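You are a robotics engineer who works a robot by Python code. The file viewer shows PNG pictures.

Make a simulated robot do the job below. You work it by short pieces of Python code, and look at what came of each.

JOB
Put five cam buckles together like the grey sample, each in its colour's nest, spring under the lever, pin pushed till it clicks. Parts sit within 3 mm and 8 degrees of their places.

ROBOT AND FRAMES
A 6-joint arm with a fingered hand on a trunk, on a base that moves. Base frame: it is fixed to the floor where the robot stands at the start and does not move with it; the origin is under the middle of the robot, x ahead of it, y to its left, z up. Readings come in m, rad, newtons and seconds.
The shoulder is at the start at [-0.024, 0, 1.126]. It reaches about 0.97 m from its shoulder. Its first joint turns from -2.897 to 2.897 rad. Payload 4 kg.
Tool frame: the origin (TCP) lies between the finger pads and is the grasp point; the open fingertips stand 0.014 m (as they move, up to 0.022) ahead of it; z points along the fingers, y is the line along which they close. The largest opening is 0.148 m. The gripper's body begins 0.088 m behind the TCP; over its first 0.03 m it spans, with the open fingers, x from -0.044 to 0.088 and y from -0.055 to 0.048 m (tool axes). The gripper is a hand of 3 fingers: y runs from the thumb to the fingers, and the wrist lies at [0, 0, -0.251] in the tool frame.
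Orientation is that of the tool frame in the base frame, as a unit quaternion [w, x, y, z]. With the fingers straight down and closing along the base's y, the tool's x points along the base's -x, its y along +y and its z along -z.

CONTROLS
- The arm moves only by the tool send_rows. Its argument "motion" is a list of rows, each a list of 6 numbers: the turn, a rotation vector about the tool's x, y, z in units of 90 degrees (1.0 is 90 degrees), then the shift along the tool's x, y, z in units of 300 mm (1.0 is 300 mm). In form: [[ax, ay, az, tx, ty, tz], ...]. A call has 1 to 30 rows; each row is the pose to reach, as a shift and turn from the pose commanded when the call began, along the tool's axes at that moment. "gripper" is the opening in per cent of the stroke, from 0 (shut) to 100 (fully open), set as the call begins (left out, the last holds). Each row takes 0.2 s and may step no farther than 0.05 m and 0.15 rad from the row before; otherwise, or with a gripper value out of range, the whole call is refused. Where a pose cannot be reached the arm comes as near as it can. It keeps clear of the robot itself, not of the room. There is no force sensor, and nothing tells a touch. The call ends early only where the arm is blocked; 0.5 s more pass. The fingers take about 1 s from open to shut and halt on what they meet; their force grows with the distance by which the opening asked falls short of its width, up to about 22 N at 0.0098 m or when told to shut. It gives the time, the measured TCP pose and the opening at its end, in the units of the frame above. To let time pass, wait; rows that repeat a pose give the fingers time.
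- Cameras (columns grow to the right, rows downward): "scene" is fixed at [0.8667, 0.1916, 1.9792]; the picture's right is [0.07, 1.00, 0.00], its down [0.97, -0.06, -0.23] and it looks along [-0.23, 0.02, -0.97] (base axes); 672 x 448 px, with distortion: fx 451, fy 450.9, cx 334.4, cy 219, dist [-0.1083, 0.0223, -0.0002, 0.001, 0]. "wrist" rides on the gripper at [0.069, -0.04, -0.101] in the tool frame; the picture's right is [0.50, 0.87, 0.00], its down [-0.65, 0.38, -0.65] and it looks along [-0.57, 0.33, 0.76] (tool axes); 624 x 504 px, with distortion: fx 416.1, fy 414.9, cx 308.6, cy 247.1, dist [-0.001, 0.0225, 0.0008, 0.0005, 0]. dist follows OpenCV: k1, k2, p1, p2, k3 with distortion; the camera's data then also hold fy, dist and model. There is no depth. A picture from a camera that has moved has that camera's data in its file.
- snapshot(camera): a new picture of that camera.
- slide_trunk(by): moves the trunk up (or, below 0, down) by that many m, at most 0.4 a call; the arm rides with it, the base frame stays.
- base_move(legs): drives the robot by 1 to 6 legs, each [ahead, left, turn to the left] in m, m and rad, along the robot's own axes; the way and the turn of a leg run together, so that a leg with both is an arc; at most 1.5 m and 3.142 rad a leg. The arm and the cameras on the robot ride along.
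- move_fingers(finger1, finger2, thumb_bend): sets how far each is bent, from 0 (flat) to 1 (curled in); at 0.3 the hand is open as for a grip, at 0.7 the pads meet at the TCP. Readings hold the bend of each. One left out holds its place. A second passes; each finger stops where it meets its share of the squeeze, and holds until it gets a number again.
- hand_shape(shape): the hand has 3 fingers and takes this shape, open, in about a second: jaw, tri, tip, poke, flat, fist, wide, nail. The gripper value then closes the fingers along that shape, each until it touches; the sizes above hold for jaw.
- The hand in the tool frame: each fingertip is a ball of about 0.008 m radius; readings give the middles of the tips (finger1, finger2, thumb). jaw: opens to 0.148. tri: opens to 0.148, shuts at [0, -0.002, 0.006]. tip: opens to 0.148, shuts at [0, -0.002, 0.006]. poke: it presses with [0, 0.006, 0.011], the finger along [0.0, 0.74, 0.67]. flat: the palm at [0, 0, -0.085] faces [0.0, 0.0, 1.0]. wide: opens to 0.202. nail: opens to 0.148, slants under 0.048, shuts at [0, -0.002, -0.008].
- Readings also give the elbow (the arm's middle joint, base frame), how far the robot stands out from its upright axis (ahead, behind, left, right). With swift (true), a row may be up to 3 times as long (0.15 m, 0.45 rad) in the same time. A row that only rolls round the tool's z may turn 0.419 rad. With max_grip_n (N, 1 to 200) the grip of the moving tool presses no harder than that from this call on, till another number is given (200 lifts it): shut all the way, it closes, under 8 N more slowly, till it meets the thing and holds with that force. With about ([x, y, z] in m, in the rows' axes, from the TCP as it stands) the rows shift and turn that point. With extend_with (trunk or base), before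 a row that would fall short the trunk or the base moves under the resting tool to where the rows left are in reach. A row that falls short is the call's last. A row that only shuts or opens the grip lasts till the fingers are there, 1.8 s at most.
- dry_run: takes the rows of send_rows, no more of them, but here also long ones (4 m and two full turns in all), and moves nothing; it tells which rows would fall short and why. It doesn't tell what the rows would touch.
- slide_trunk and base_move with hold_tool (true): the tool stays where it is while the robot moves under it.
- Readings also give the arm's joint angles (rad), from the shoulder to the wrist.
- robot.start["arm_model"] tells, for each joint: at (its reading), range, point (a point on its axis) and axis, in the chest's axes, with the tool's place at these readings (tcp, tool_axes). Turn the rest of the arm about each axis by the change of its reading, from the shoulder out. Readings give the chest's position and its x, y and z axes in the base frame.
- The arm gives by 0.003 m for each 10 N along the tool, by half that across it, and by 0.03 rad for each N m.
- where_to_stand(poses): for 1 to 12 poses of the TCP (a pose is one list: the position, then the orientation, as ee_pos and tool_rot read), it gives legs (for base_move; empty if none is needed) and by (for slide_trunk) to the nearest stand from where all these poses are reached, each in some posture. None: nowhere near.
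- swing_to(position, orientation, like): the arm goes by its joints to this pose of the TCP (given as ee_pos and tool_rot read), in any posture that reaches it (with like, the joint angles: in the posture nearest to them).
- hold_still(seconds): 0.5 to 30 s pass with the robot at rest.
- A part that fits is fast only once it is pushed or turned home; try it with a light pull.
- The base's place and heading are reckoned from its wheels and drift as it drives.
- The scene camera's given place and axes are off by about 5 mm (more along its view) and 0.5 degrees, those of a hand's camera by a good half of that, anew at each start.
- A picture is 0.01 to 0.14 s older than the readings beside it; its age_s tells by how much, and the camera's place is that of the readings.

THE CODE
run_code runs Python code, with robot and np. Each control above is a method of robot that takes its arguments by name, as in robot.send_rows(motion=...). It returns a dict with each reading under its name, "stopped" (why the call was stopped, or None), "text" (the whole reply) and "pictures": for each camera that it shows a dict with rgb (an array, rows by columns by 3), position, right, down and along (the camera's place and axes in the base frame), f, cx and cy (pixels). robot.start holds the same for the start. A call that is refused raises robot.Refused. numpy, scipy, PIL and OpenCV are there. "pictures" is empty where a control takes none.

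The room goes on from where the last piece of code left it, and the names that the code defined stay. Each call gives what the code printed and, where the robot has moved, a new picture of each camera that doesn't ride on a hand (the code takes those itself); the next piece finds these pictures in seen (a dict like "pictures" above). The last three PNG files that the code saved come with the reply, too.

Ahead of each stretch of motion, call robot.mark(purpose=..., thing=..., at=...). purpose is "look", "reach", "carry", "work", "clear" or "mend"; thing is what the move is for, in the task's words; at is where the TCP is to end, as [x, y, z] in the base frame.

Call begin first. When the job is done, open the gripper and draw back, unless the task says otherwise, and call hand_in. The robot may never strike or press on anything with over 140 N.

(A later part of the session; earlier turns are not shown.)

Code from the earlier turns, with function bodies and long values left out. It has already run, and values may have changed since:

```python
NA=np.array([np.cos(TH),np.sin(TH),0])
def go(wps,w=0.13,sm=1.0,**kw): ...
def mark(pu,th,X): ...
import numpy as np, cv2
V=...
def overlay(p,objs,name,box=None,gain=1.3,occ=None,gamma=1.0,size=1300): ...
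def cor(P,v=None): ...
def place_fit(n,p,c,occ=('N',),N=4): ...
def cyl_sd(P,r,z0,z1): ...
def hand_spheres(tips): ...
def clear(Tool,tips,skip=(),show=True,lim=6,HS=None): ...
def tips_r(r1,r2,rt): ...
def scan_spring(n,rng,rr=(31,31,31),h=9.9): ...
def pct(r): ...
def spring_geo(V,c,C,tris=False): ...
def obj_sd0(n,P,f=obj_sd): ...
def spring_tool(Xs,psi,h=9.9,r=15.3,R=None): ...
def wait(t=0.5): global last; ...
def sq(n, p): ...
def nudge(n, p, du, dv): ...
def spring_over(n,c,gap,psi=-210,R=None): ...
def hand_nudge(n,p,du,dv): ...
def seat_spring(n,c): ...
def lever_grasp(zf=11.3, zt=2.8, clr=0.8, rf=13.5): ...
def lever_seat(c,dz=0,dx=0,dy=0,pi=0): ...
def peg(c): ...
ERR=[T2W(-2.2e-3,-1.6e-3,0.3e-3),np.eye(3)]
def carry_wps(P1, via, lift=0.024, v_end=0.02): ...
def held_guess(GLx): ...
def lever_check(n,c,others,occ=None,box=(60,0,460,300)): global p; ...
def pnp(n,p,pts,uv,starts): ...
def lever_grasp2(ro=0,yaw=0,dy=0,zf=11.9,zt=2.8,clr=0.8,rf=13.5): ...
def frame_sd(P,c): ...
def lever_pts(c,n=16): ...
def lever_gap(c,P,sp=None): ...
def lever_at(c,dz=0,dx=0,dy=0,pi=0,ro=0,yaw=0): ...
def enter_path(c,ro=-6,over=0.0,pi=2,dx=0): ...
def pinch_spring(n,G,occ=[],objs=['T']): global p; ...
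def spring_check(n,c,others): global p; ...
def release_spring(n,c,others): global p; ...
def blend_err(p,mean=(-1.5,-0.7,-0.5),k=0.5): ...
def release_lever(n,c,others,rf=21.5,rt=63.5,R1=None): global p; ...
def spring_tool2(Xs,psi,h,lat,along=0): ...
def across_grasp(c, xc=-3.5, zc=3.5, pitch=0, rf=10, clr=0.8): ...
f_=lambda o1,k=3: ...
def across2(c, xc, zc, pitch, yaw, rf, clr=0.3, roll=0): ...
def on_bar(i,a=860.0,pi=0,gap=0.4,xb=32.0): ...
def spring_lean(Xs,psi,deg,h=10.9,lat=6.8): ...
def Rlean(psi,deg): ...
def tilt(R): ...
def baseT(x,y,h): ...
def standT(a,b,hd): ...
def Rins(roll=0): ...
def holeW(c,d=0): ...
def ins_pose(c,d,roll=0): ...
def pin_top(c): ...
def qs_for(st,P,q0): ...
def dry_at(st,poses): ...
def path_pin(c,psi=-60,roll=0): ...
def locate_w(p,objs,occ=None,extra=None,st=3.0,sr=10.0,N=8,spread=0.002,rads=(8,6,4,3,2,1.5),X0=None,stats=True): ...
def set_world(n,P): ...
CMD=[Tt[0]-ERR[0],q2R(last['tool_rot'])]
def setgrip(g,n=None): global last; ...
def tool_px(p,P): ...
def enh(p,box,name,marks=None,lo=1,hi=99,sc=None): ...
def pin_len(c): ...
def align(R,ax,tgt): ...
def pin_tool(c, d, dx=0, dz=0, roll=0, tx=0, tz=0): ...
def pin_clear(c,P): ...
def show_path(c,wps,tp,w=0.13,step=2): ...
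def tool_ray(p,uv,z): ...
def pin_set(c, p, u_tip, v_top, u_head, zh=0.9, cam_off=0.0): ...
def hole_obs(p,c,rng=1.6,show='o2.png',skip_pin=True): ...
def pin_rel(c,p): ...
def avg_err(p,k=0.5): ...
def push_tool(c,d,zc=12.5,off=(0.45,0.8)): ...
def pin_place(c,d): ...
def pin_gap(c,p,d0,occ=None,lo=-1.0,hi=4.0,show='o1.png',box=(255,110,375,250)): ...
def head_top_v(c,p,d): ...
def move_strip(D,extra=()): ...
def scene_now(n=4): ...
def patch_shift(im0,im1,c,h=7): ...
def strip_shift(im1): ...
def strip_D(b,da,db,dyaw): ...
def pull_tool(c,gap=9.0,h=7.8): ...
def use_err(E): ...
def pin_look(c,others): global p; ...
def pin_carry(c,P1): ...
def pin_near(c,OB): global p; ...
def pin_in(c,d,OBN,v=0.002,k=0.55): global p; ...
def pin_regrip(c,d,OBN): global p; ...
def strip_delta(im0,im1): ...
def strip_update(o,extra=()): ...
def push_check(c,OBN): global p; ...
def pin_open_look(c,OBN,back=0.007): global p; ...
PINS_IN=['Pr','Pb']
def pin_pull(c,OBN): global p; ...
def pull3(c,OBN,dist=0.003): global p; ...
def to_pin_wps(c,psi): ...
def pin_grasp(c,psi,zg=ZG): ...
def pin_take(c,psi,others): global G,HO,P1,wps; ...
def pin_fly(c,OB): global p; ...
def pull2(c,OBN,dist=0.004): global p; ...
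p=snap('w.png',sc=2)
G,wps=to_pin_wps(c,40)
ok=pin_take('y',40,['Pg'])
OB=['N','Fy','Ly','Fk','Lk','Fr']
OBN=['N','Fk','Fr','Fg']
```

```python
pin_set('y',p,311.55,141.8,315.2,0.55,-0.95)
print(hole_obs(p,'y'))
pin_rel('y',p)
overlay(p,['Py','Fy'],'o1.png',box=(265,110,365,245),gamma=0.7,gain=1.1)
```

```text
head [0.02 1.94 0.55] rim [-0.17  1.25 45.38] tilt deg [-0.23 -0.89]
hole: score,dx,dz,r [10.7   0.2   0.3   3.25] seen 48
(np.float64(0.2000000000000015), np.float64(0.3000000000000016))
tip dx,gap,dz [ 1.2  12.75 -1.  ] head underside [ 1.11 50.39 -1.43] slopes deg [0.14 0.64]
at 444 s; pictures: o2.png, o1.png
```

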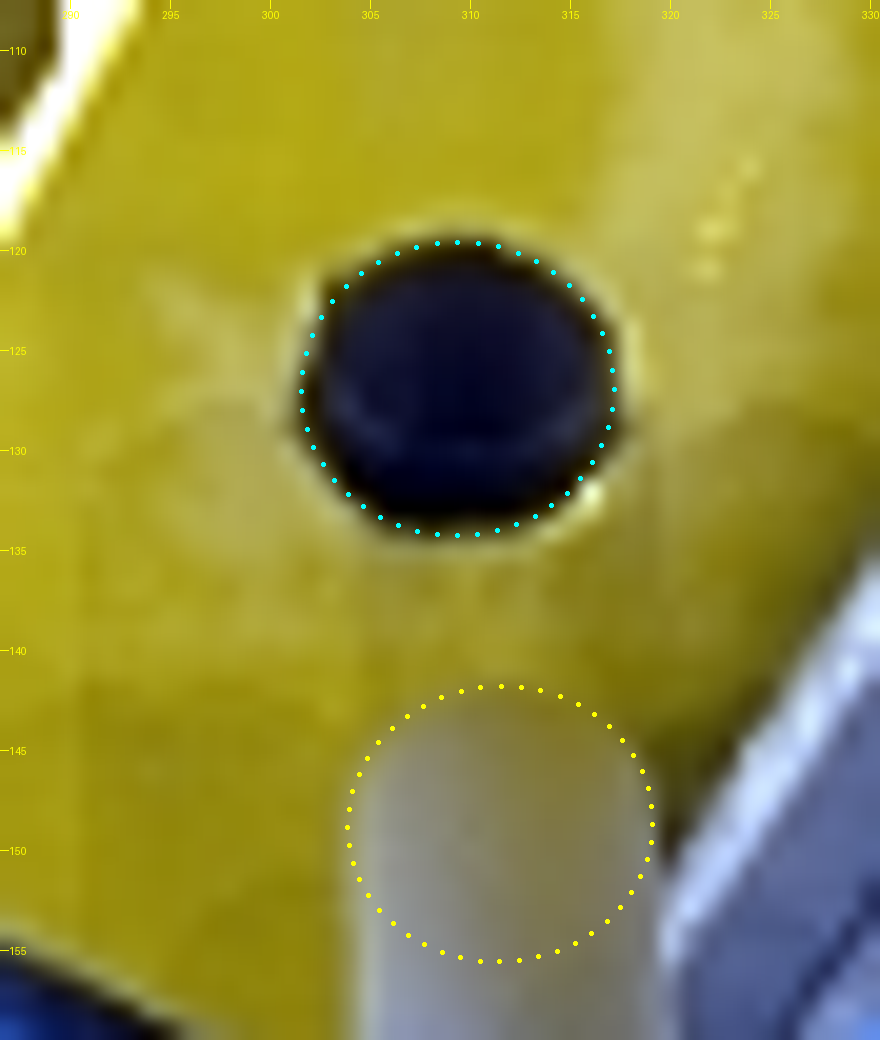

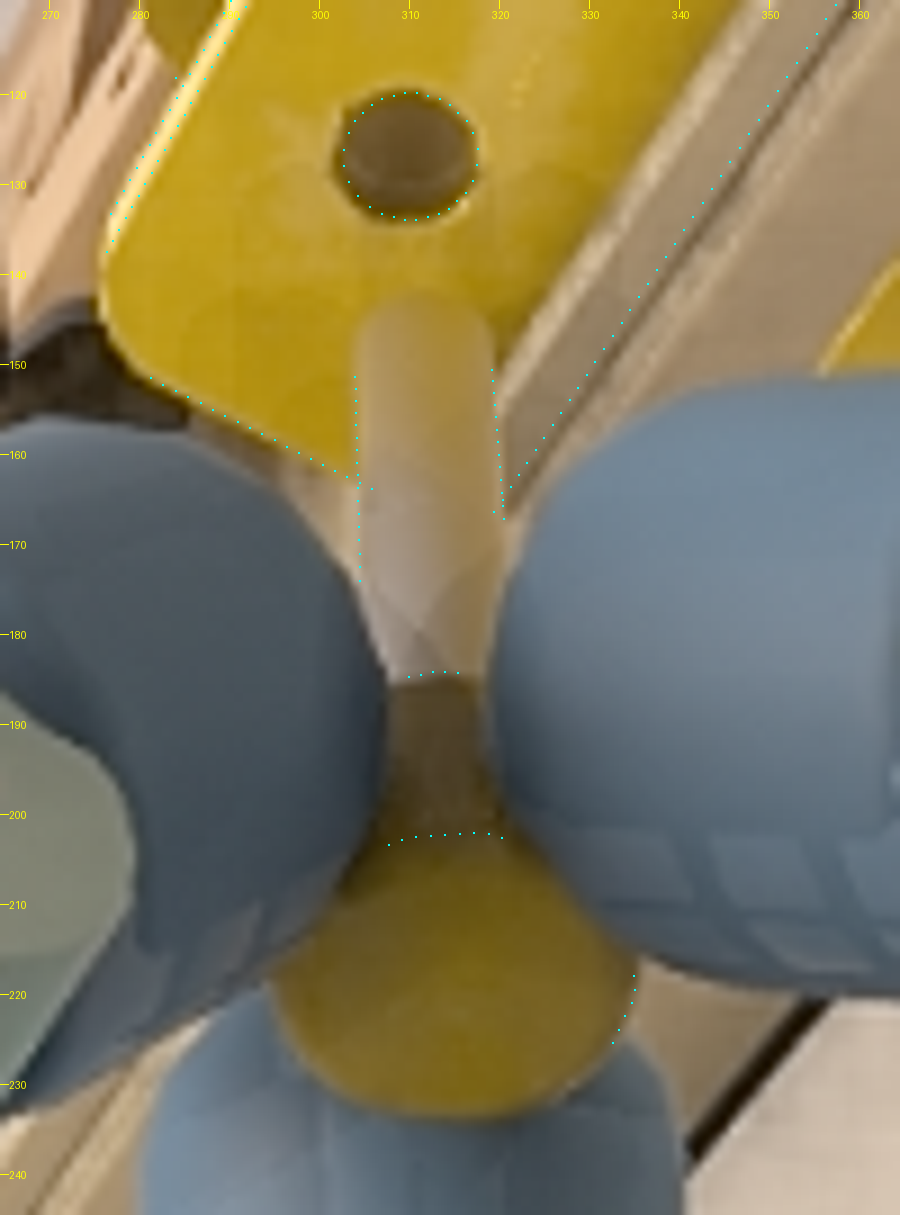

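```python
HO=np.array([0.2,0.3]);avg_err(p,0.7);pin_near('y',OB)
```

```text
t 444.6 T [ 0.5346 -0.002   0.9056] err mm [-0.2 -1.3 -0.7] rot err 0.0064 gap 0.0091 bend [0.68, 0.68, 0.68] q [-1.269, 1.1, 0.0, 2.281, -1.894, 1.773, 0.227] stop None
pic 177 6 tool [ 0.5337 -0.0027  0.9063]
loc scores [0.63, 0.63, 0.63, 0.54]
true-cmd mm [-2.56 -1.72  0.69] rot(table axes) mrad [ 3.3  5.4 -0.8] | true-cam [-1.41  0.24  0.64] | true-read [-2.35 -0.46  1.39]
hole: score,dx,dz,r [8.7  0.1  0.4  3.25] seen 25
tip dx,gap,dz [0.29 2.01 0.61] head underside [ 0.2  39.66  0.57] slopes deg [0.14 0.06]
at 445 s; pictures: scene, w.png, o2.png
```

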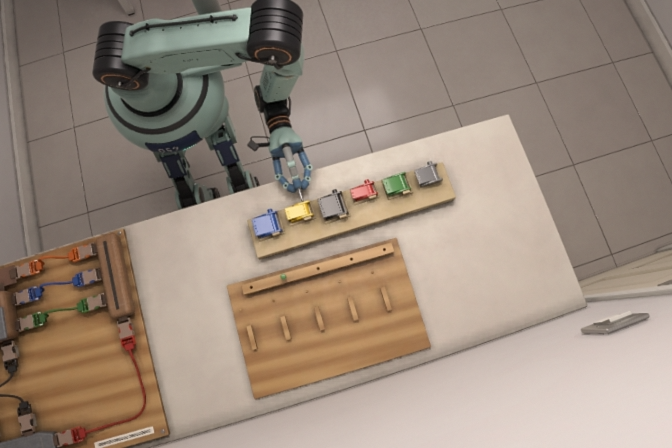

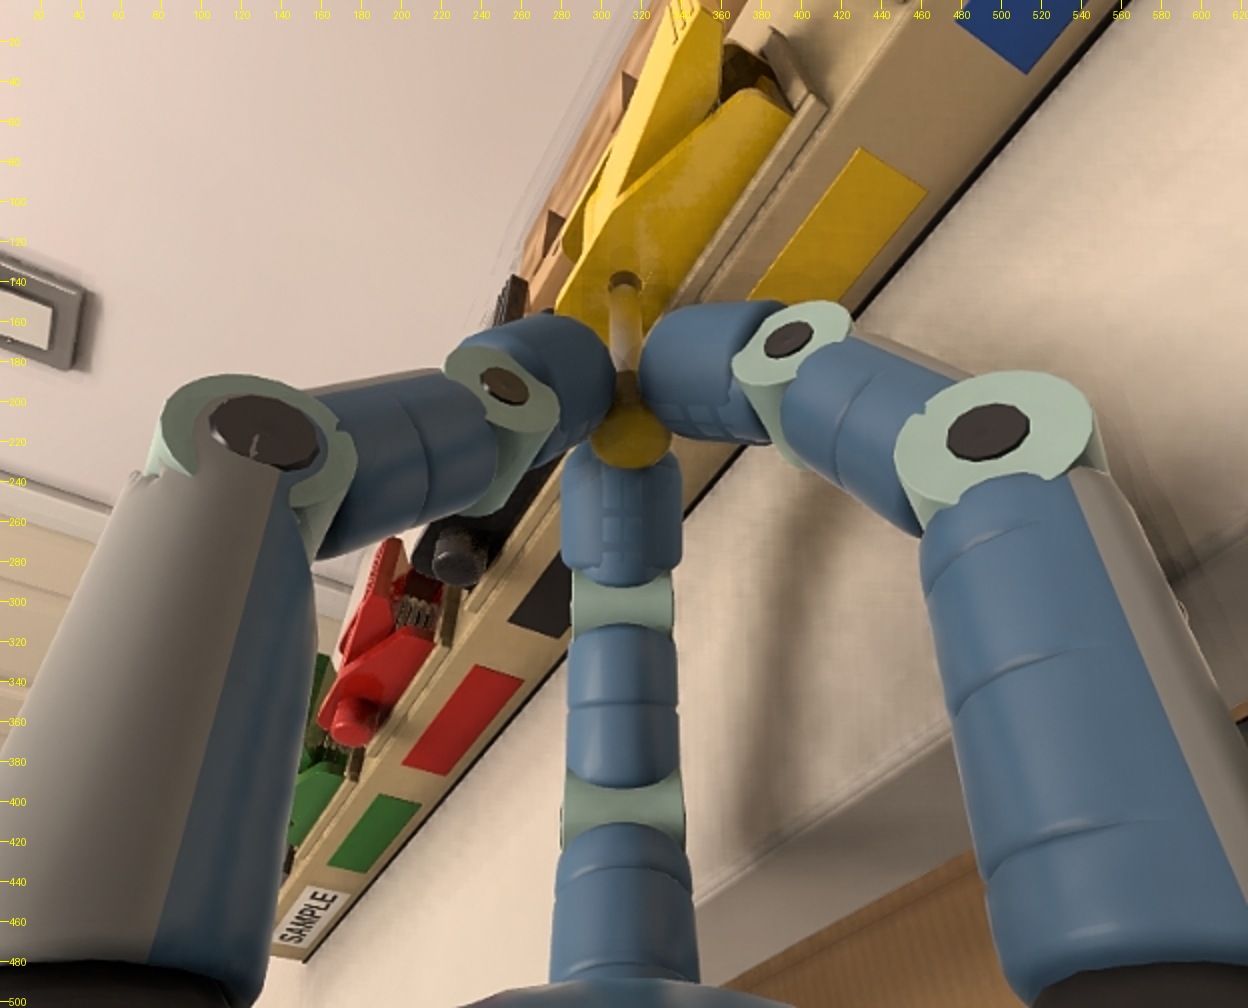

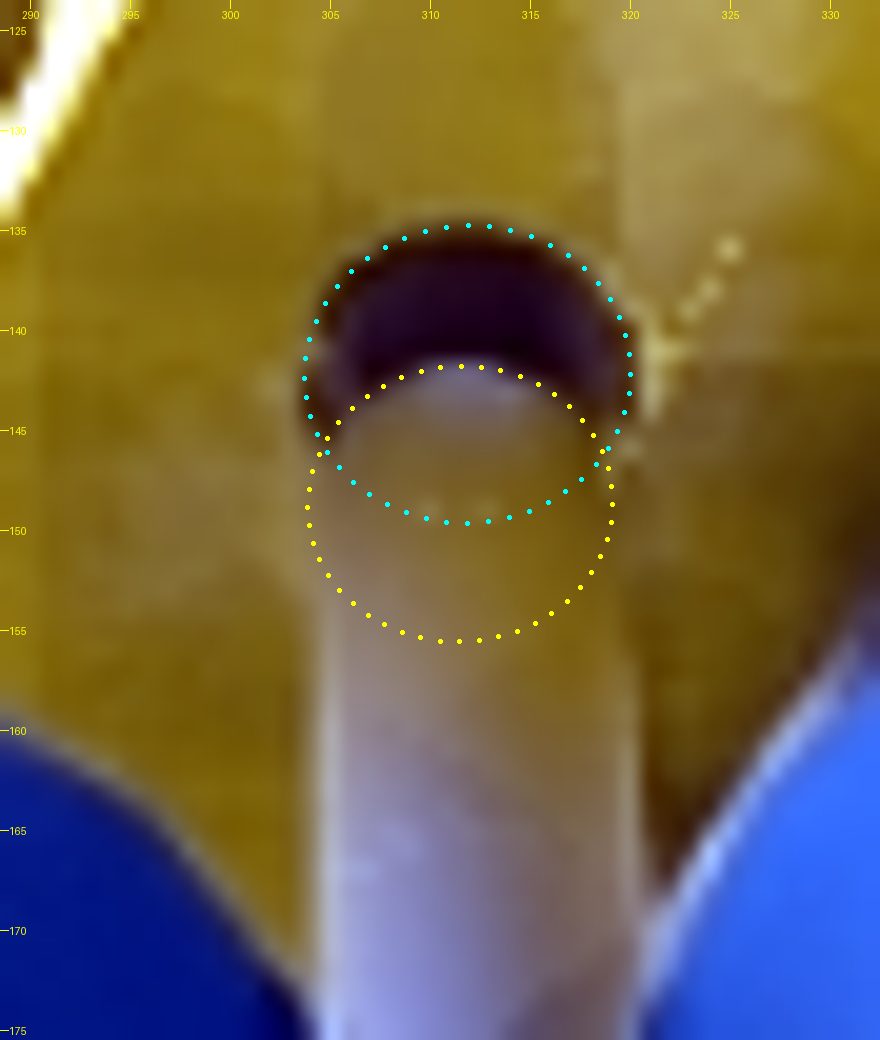

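```python
HO=np.array([0.15,0.35])
mark('work','yellow pin',pin_tool('y',11)[0])
sc0=scene_now()
pin_in('y',V['wy']-11,OBN)
sc1=scene_now();o=strip_delta(sc0,sc1)
```

```text
t 446.3 T [ 0.5455 -0.0018  0.9048] err mm [-2.  -1.2 -1.4] rot err 0.0048 gap 0.0091 bend [0.68, 0.68, 0.68] q [-1.234, 1.093, 0.0, 2.271, -1.927, 1.772, 0.201] stop None
[[10.6, 5.4, 5.4], [-11.6, 6.4, 4.7], [-0.2, -10.4, 5.2]]
pic 178 6 tool [ 0.5451 -0.0025  0.9056]
loc scores [0.6, 0.6, 0.59, 0.49]
true-cmd mm [-2.58 -1.98  0.53] rot(table axes) mrad [-0.3  6.6 -4.6] | true-cam [-0.12 -0.04  1.13] | true-read [-0.56 -0.74  1.93]
Fy scores [np.float64(0.74), np.float64(0.74), np.float64(0.74), np.float64(0.73)] -> [601.74 -14.85 891.52  90.62   0.     0.  ]
tip dx,gap,dz [ -0.17 -10.89   0.26] head underside [-0.15 26.75  0.29] slopes deg [-0.03 -0.05]
strip ends moved (right,left) mm [ 0.   -0.03] [ 0.01 -0.01]
at 446 s; pictures: scene, w.png, o1.png
```

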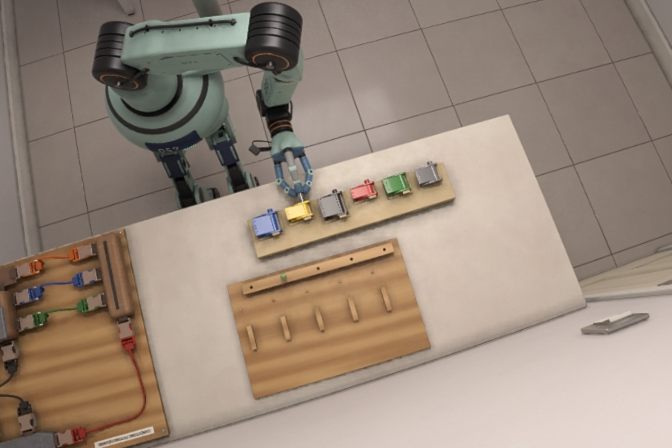

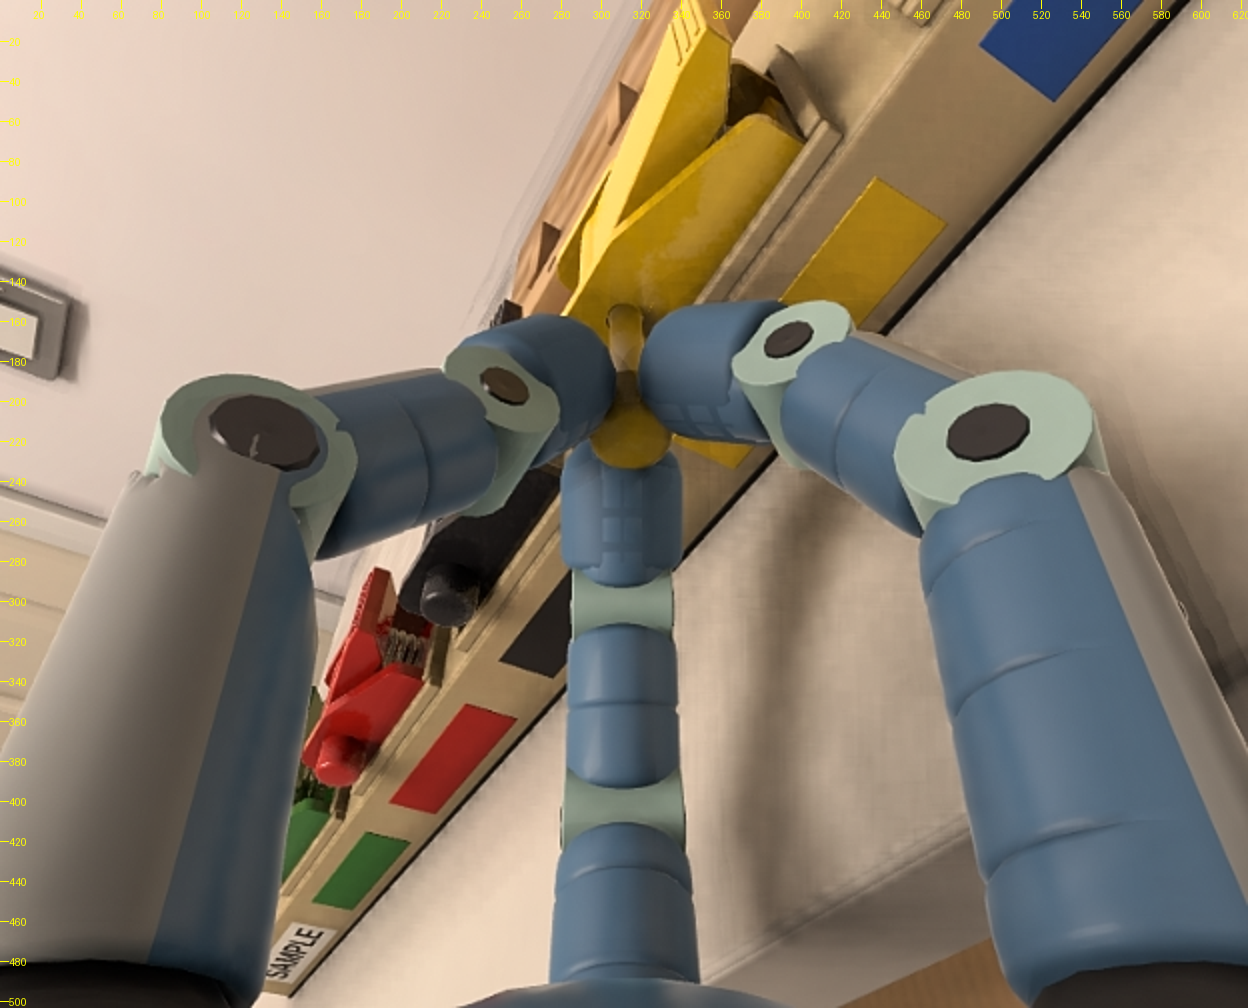

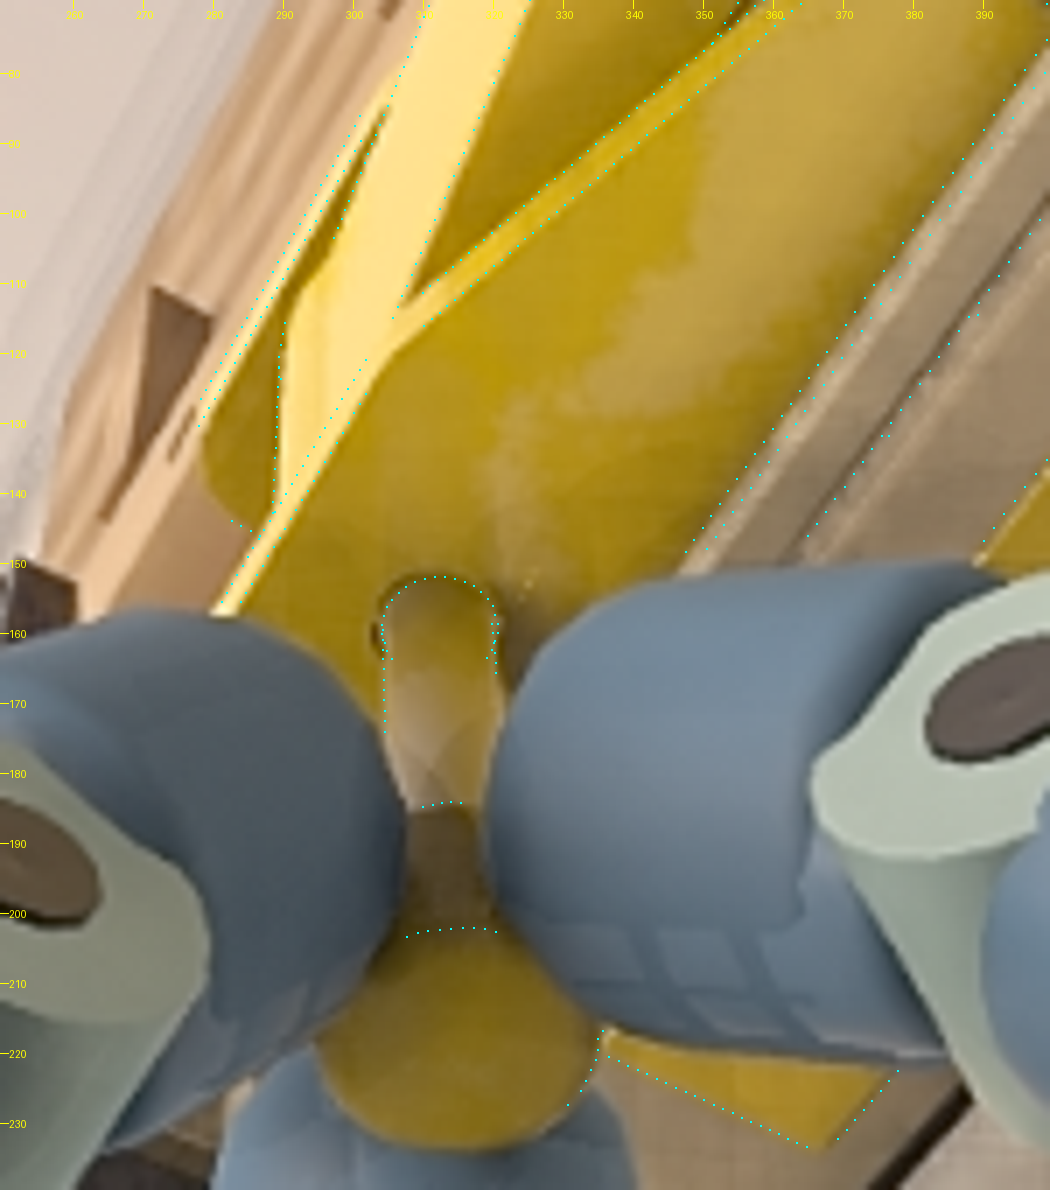

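```python
pin_in('y',9,OBN,v=0.003,k=0.5)
sc1=scene_now();o=strip_delta(sc0,sc1)
```

```text
t 447.9 T [ 0.5608 -0.0024  0.9061] err mm [-4.5 -2.2 -0.1] rot err 0.005 gap 0.0093 bend [0.68, 0.68, 0.68] q [-1.187, 1.084, 0.0, 2.258, -1.977, 1.772, 0.176] stop None
[[10.4, 5.8, 4.6], [-9.9, 5.0, 5.8], [-0.2, -10.4, 5.2]]
pic 179 6 tool [ 0.5618 -0.0025  0.9058]
loc scores [0.56, 0.55, 0.35, 0.33]
true-cmd mm [-5.   -2.19  0.7 ] rot(table axes) mrad [-1.6  8.8 -1.2] | true-cam [-1.54  0.07  1.08] | true-read [-0.51 -0.04  0.82]
Fy scores [np.float64(0.62), np.float64(0.61), np.float64(0.56), np.float64(0.52)] -> [602.42 -15.08 891.52  91.11   0.     0.  ]
tip dx,gap,dz [  0.11 -25.65   0.37] head underside [ 0.36 11.99  0.47] slopes deg [-0.38 -0.15]
strip ends moved (right,left) mm [ 0.05 -0.08] [ 0.   -0.03]
at 448 s; pictures: scene, w.png, o1.png
```

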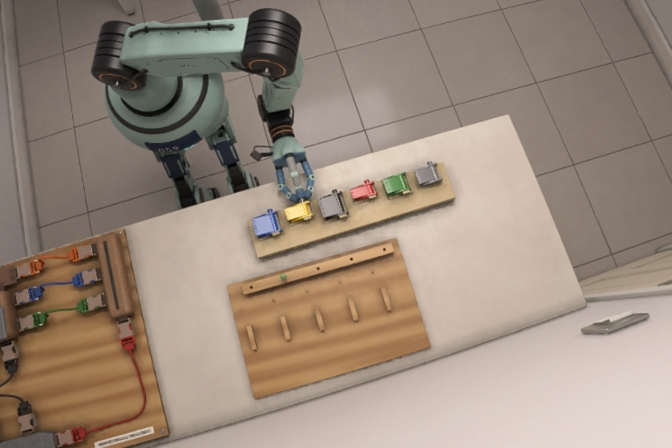

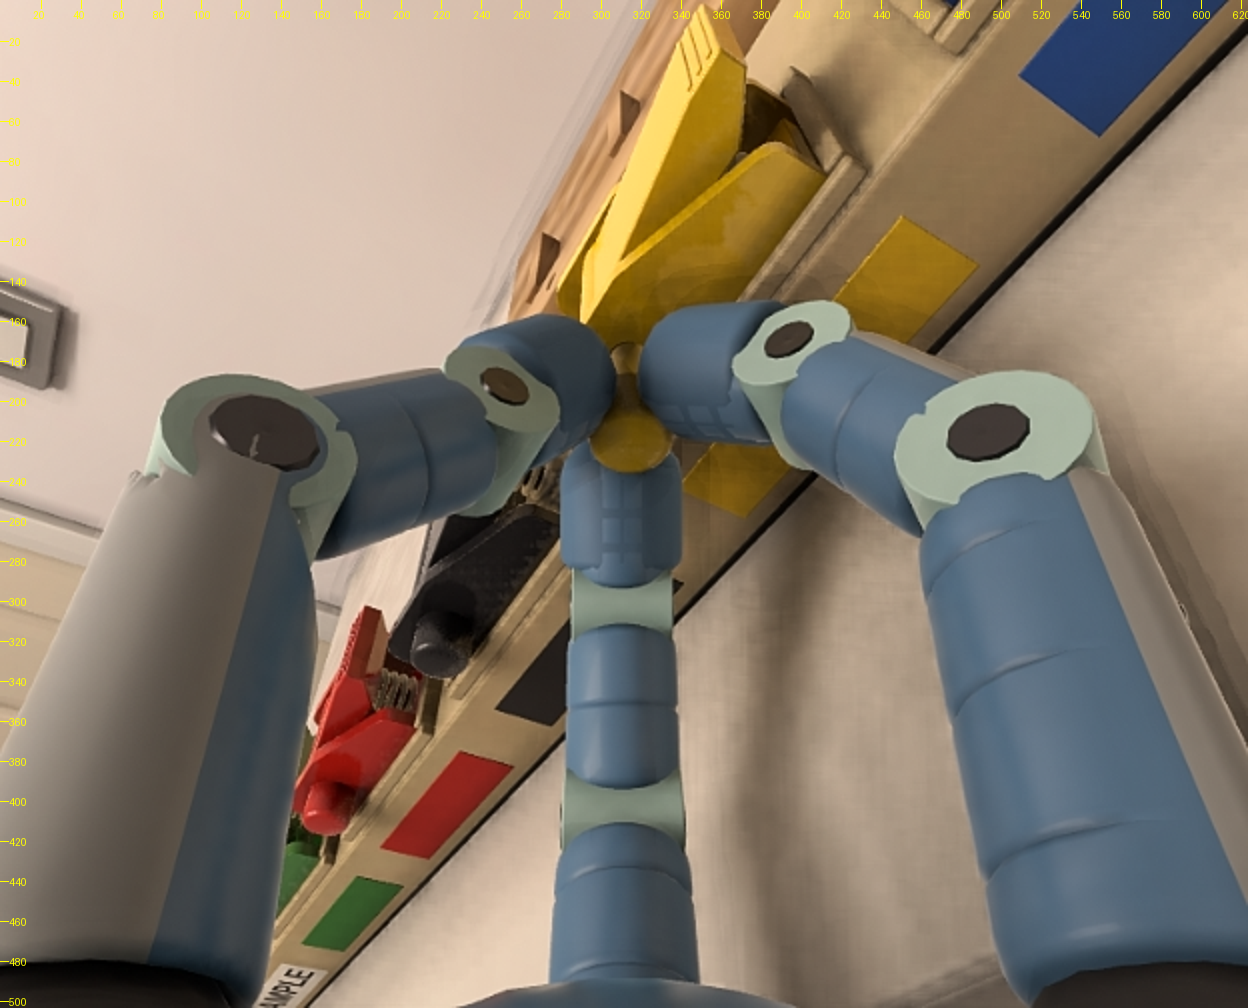

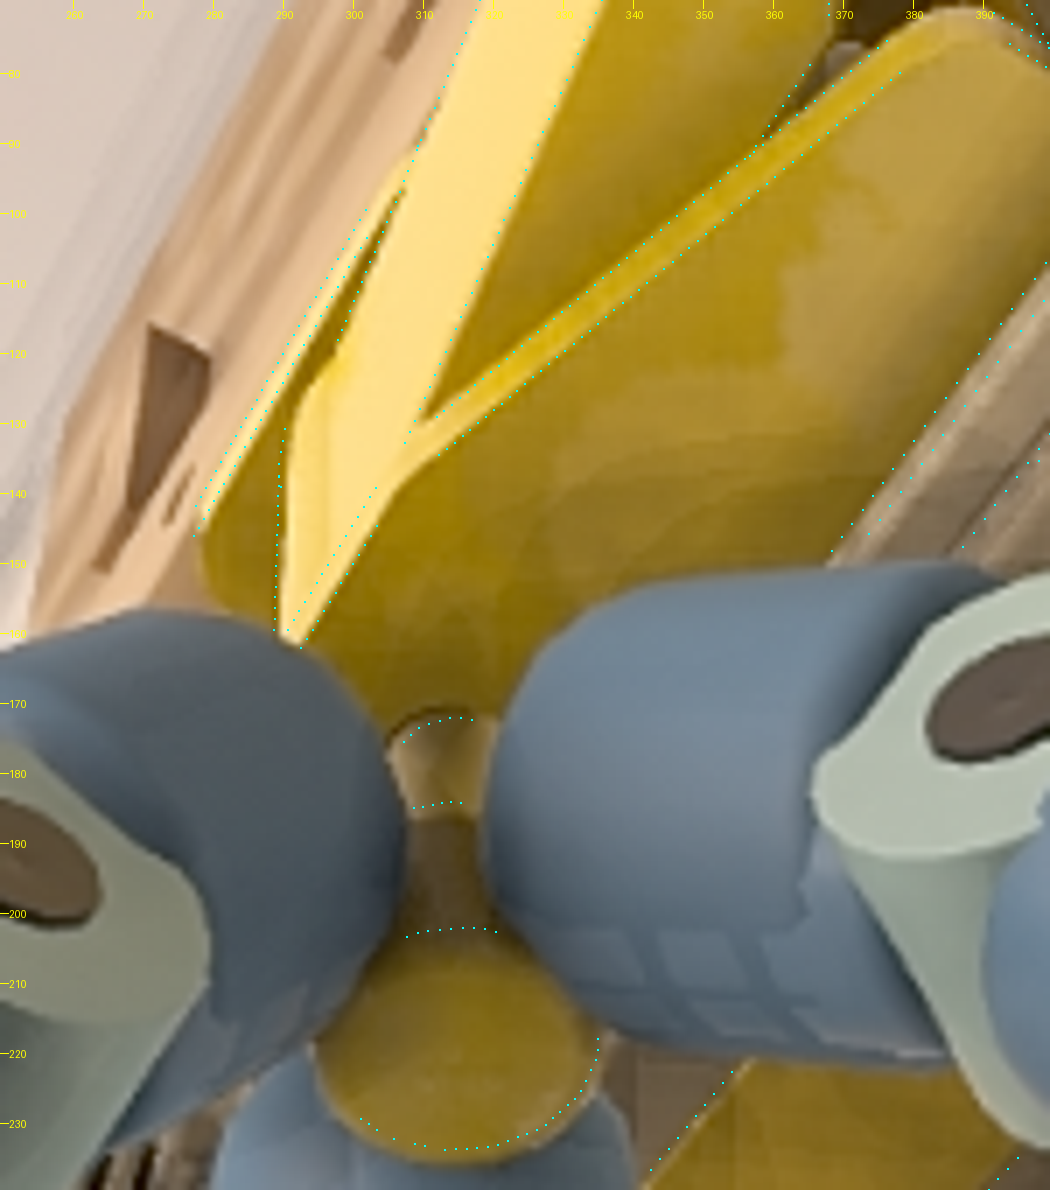

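```python
ERR[0]=ERR[0]+NA*(-2.3e-3-ERR[0]@NA)
print(ERR[0])
d_=pin_regrip('y',12.5,OBN)
```

```text
[-0.0018 -0.0023  0.0006]
t 448.7 T [ 0.5611 -0.0023  0.9063] err mm [-1.2 -2.   0.1] rot err 0.0053 gap 0.0175 bend [0.66, 0.66, 0.66] q [-1.19, 1.084, 0.0, 2.258, -1.974, 1.772, 0.176] stop None
t 449.7 T [ 0.5432 -0.0017  0.9035] err mm [-0.9 -0.9 -1.6] rot err 0.0052 gap 0.0208 bend [0.65, 0.64, 0.64] q [-1.239, 1.112, 0.0, 2.267, -1.925, 1.796, 0.218] stop None
pic 180 6 tool [ 0.5427 -0.0017  0.9055]
loc scores [0.58, 0.58, 0.58, 0.53]
true-cmd mm [-2.1  -1.1   0.77] rot(table axes) mrad [ 3.1  6.2 -4.3] | true-cam [-0.73 -0.2   0.38] | true-read [-1.19 -0.23  2.34]
Fy scores [np.float64(0.66), np.float64(0.66), np.float64(0.66), np.float64(0.66)] -> [602.23 -15.22 891.52  90.88   0.     0.  ]
head gap candidates [(0.61, 13.0), (0.59, 12.75), (0.57, 13.25), (0.53, 12.5), (0.5, 13.5)]
at 450 s; pictures: scene, w.png, o1.png
```

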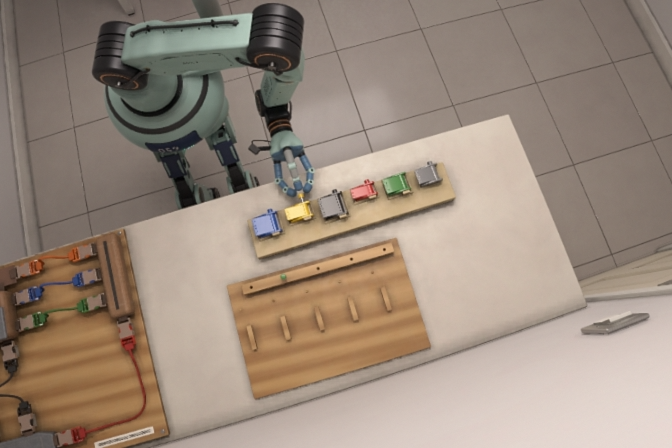

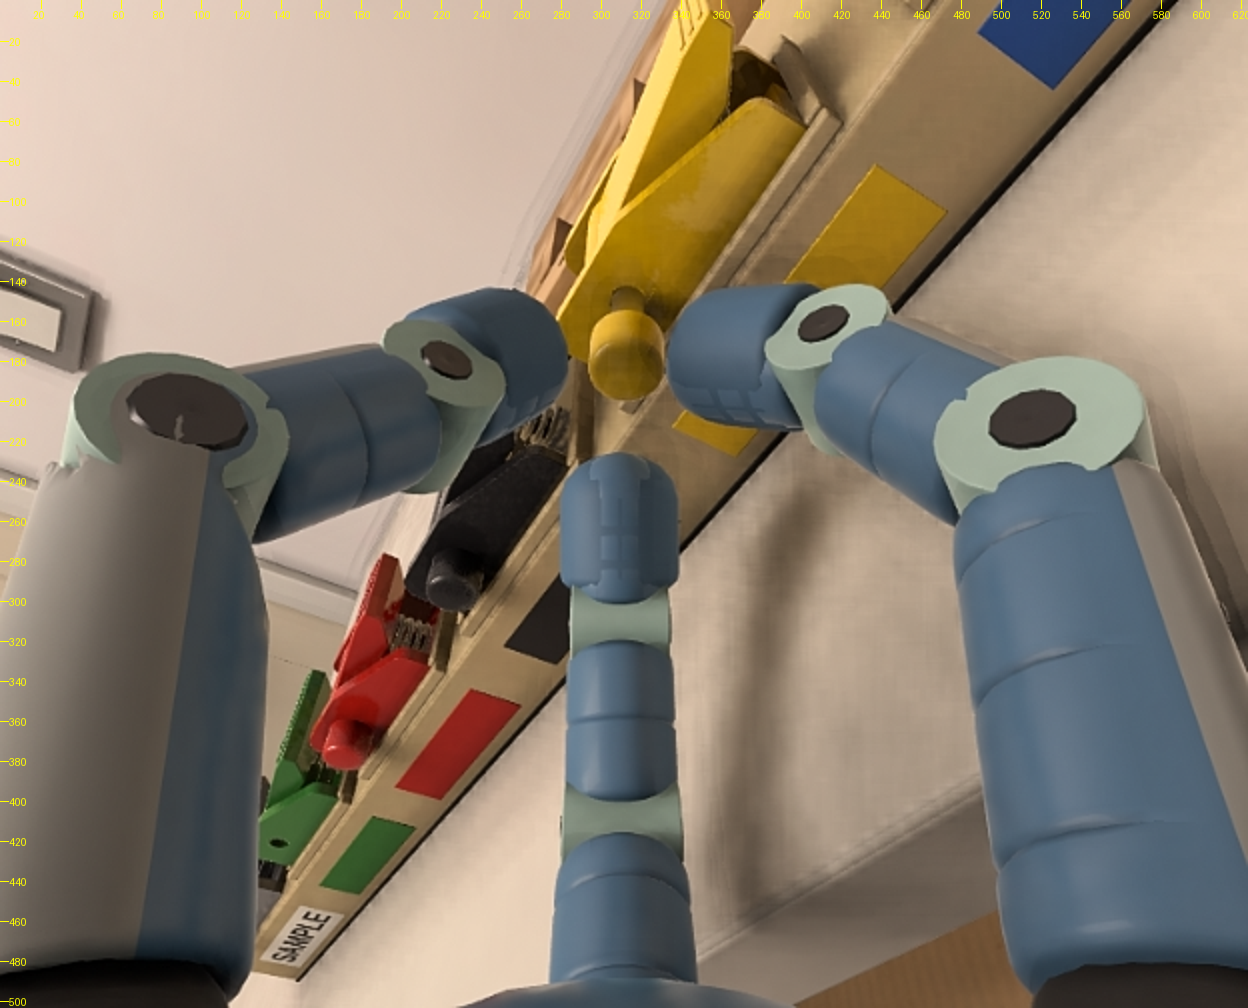

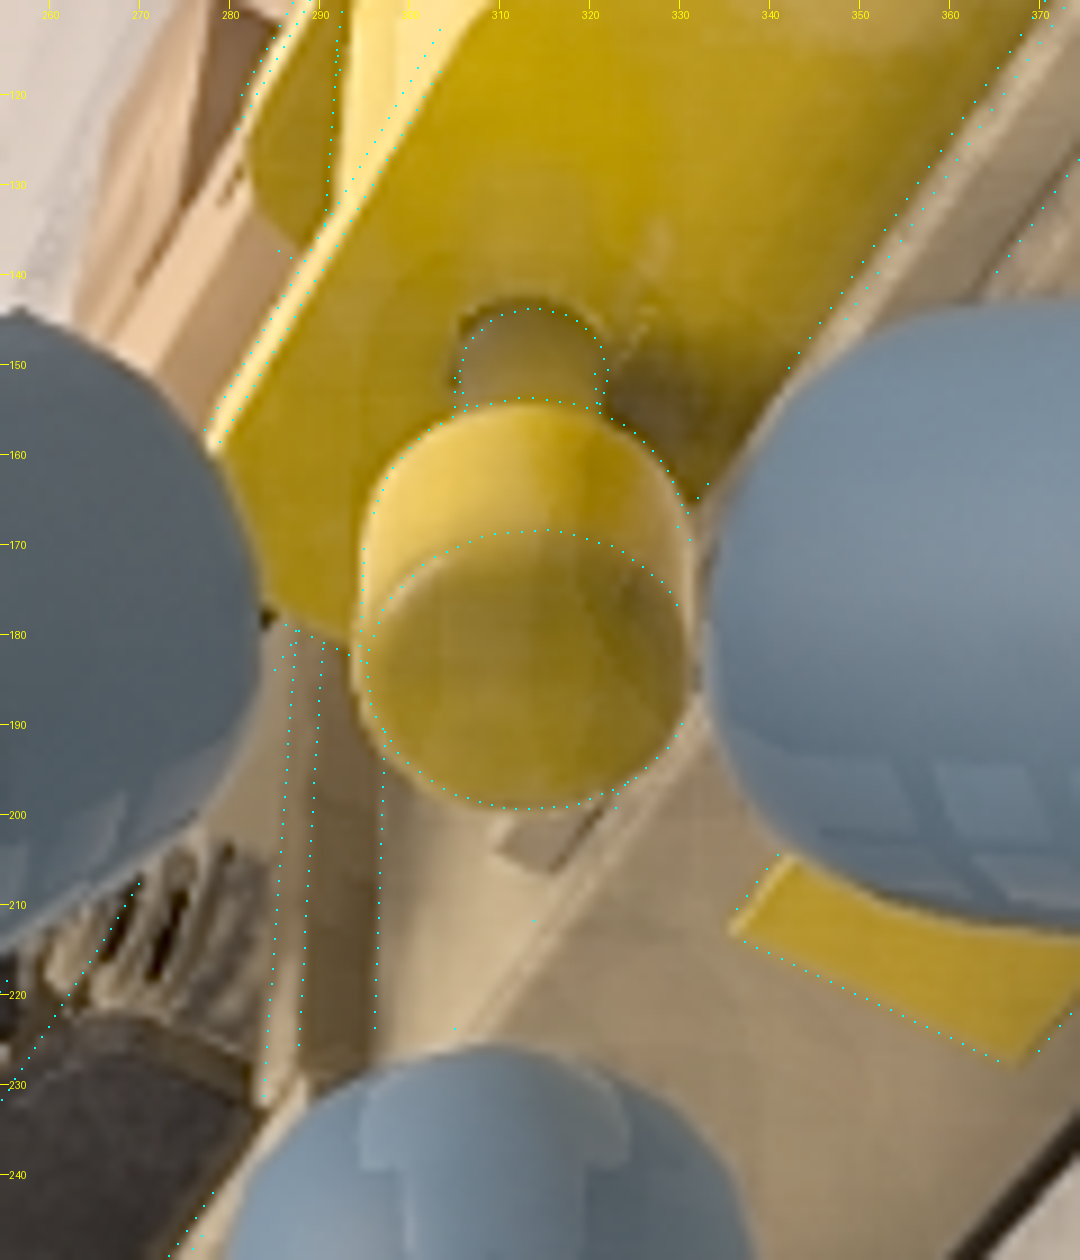

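```python
sc0=scene_now();avg_err(p,0.4);setgrip(0,30)
go([cor(push_tool('y',d_),0.003),cor(push_tool('y',-4.0),0.002)],sm=0)
sc1=scene_now();o=strip_delta(sc0,sc1);strip_update(o,PINS_IN);sc0=sc1
push_check('y',OBN)
```

```text
t 451.0 T [ 0.5435 -0.0019  0.9034] err mm [-0.6 -1.  -1.7] rot err 0.0052 gap 0.0002 bend [0.71, 0.71, 0.7] q [-1.237, 1.112, 0.0, 2.267, -1.927, 1.796, 0.218] stop None
[[6.3, 3.0, 5.6], [-4.9, 3.6, 5.3], [-0.3, -6.1, 4.9]]
t 453.5 T [ 0.5606 -0.003   0.9045] err mm [-4.8 -2.3 -0.5] rot err 0.0021 gap 0.0002 bend [0.71, 0.71, 0.7] q [-1.183, 1.101, 0.0, 2.255, -1.986, 1.798, 0.19] stop None
strip ends moved (right,left) mm [ 0.02 -0.09] [ 0.02 -0.06]
[[5.6, 3.4, 4.4], [-5.3, 3.6, 5.2], [-0.3, -6.1, 4.9]]
pic 181 6 tool [ 0.5601 -0.0024  0.9039]
loc scores [0.6, 0.59, 0.55, 0.38]
true-cmd mm [-5.96 -1.79  0.26] rot(table axes) mrad [ 2.6  3.5 -0.5] | true-cam [-0.62 -0.12  1.35] | true-read [-1.15  0.5   0.74]
head gap by TCP -0.22 [(0, 161.2), (1, 162.7), (2, 164.2), (4, 167.2), (8, 173.6)]
at 453 s; pictures: scene, w.png, o1.png
```

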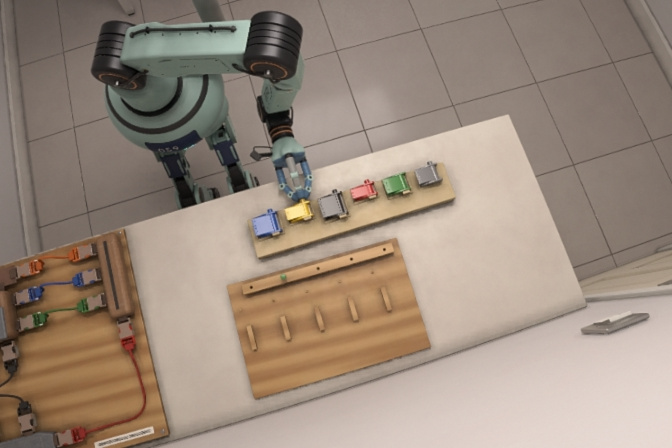

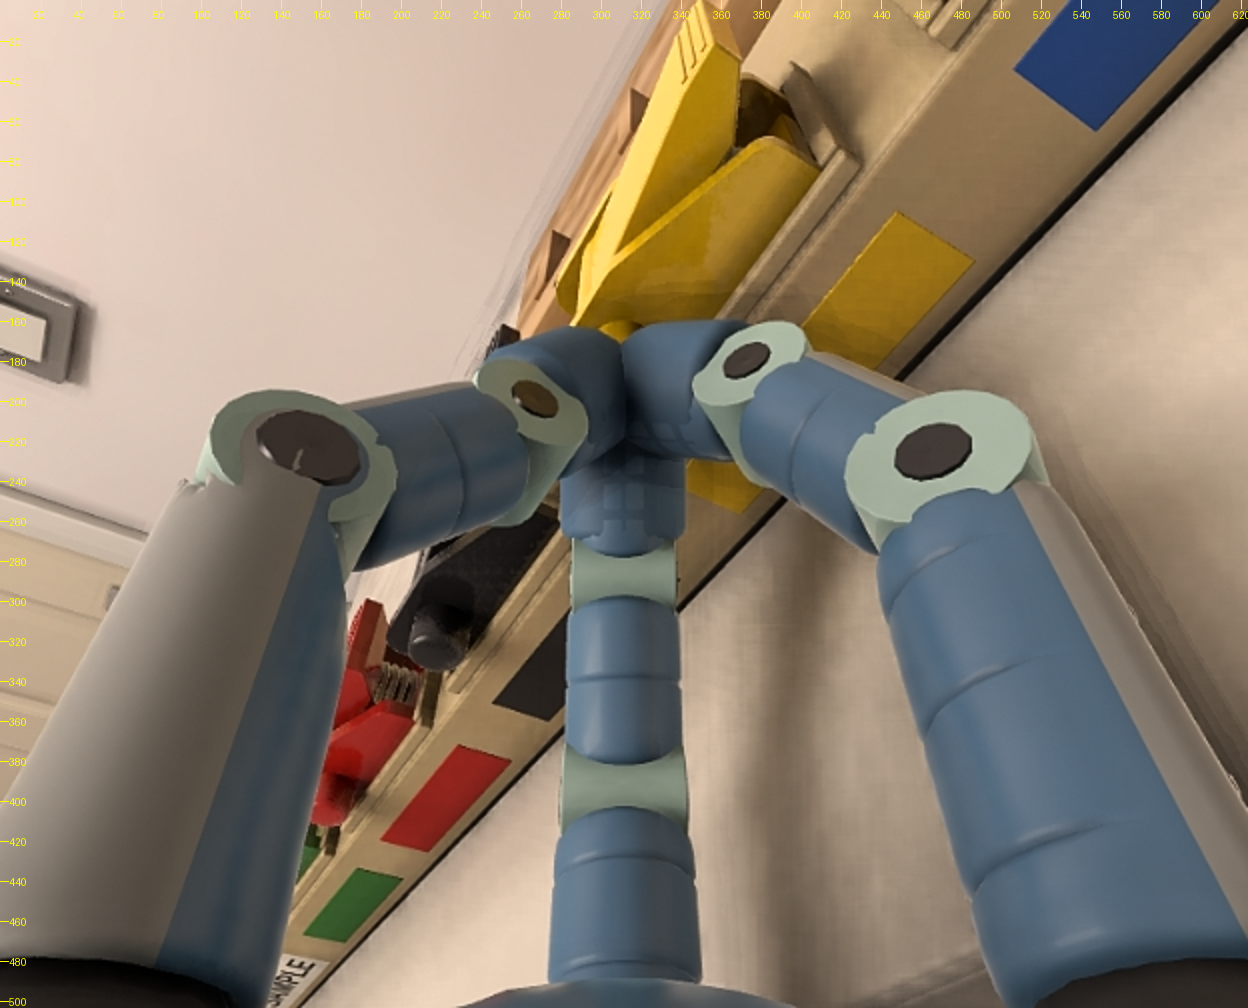

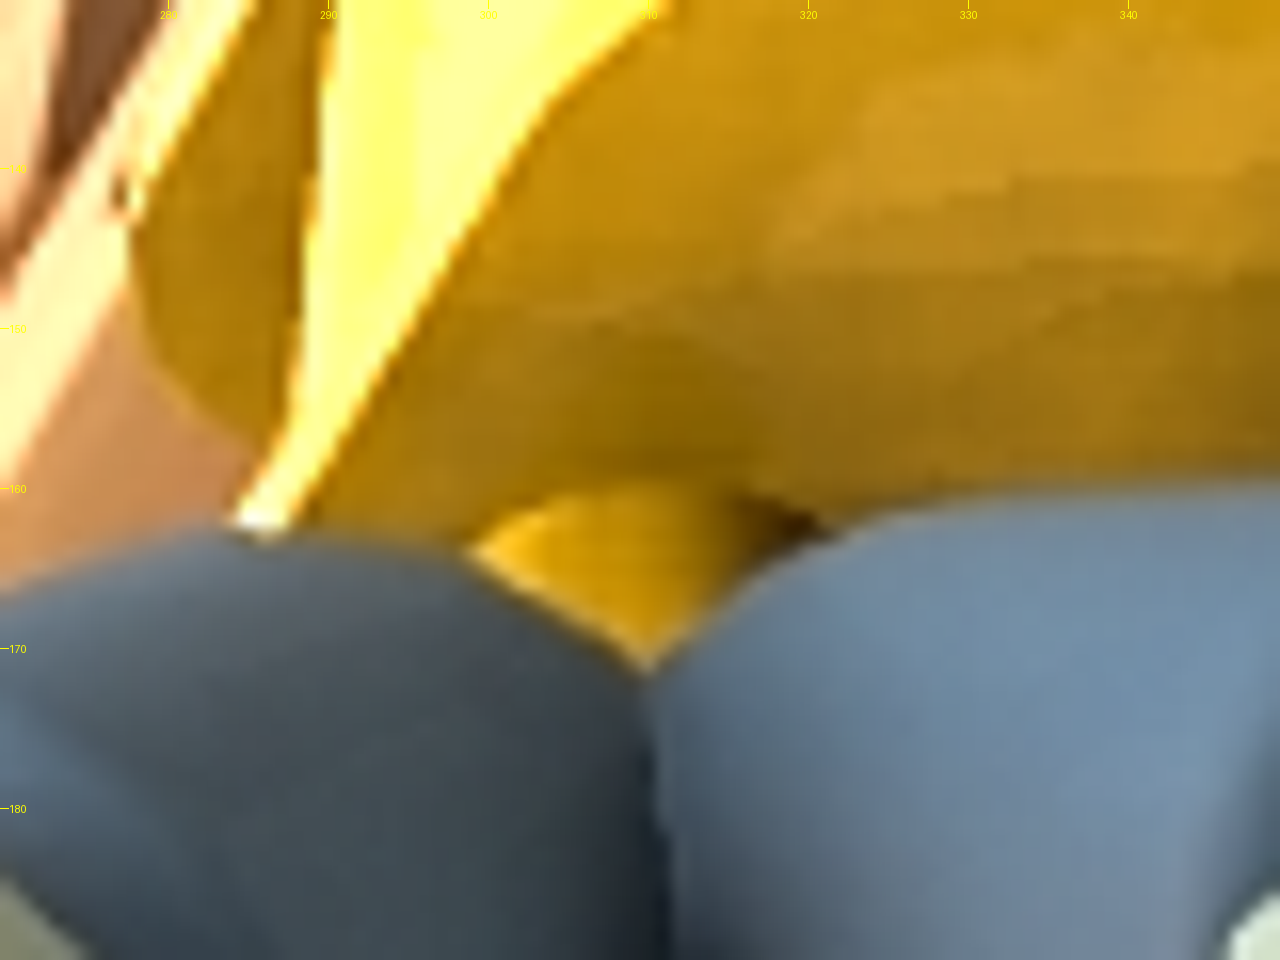

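```python
go([(CMD[0]+NA*0.0015,CMD[1],0.001)],sm=0)
sc1=scene_now();o=strip_delta(sc0,sc1);strip_update(o,PINS_IN);sc0=sc1
push_check('y',OBN)
```

```text
t 453.9 T [ 0.5608 -0.0029  0.9044] err mm [-6.1 -2.2 -0.6] rot err 0.0021 gap 0.0002 bend [0.71, 0.71, 0.7] q [-1.183, 1.101, 0.0, 2.253, -1.988, 1.798, 0.19] stop None
strip ends moved (right,left) mm [0.04 0.06] [0.01 0.05]
[[5.6, 3.1, 5.2], [-5.3, 3.6, 5.2], [-0.3, -6.1, 4.9]]
pic 182 6 tool [ 0.5603 -0.0022  0.9038]
loc scores [0.59, 0.59, 0.55, 0.39]
true-cmd mm [-7.21 -1.74  0.11] rot(table axes) mrad [ 2.3  4.2 -0.1] | true-cam [-0.61 -0.21  1.34] | true-read [-1.13  0.51  0.7 ]
head gap by TCP -0.43 [(0, 161.1), (1, 162.6), (2, 164.1), (4, 167.2), (8, 173.6)]
at 454 s; pictures: scene, w.png, o1.png
```

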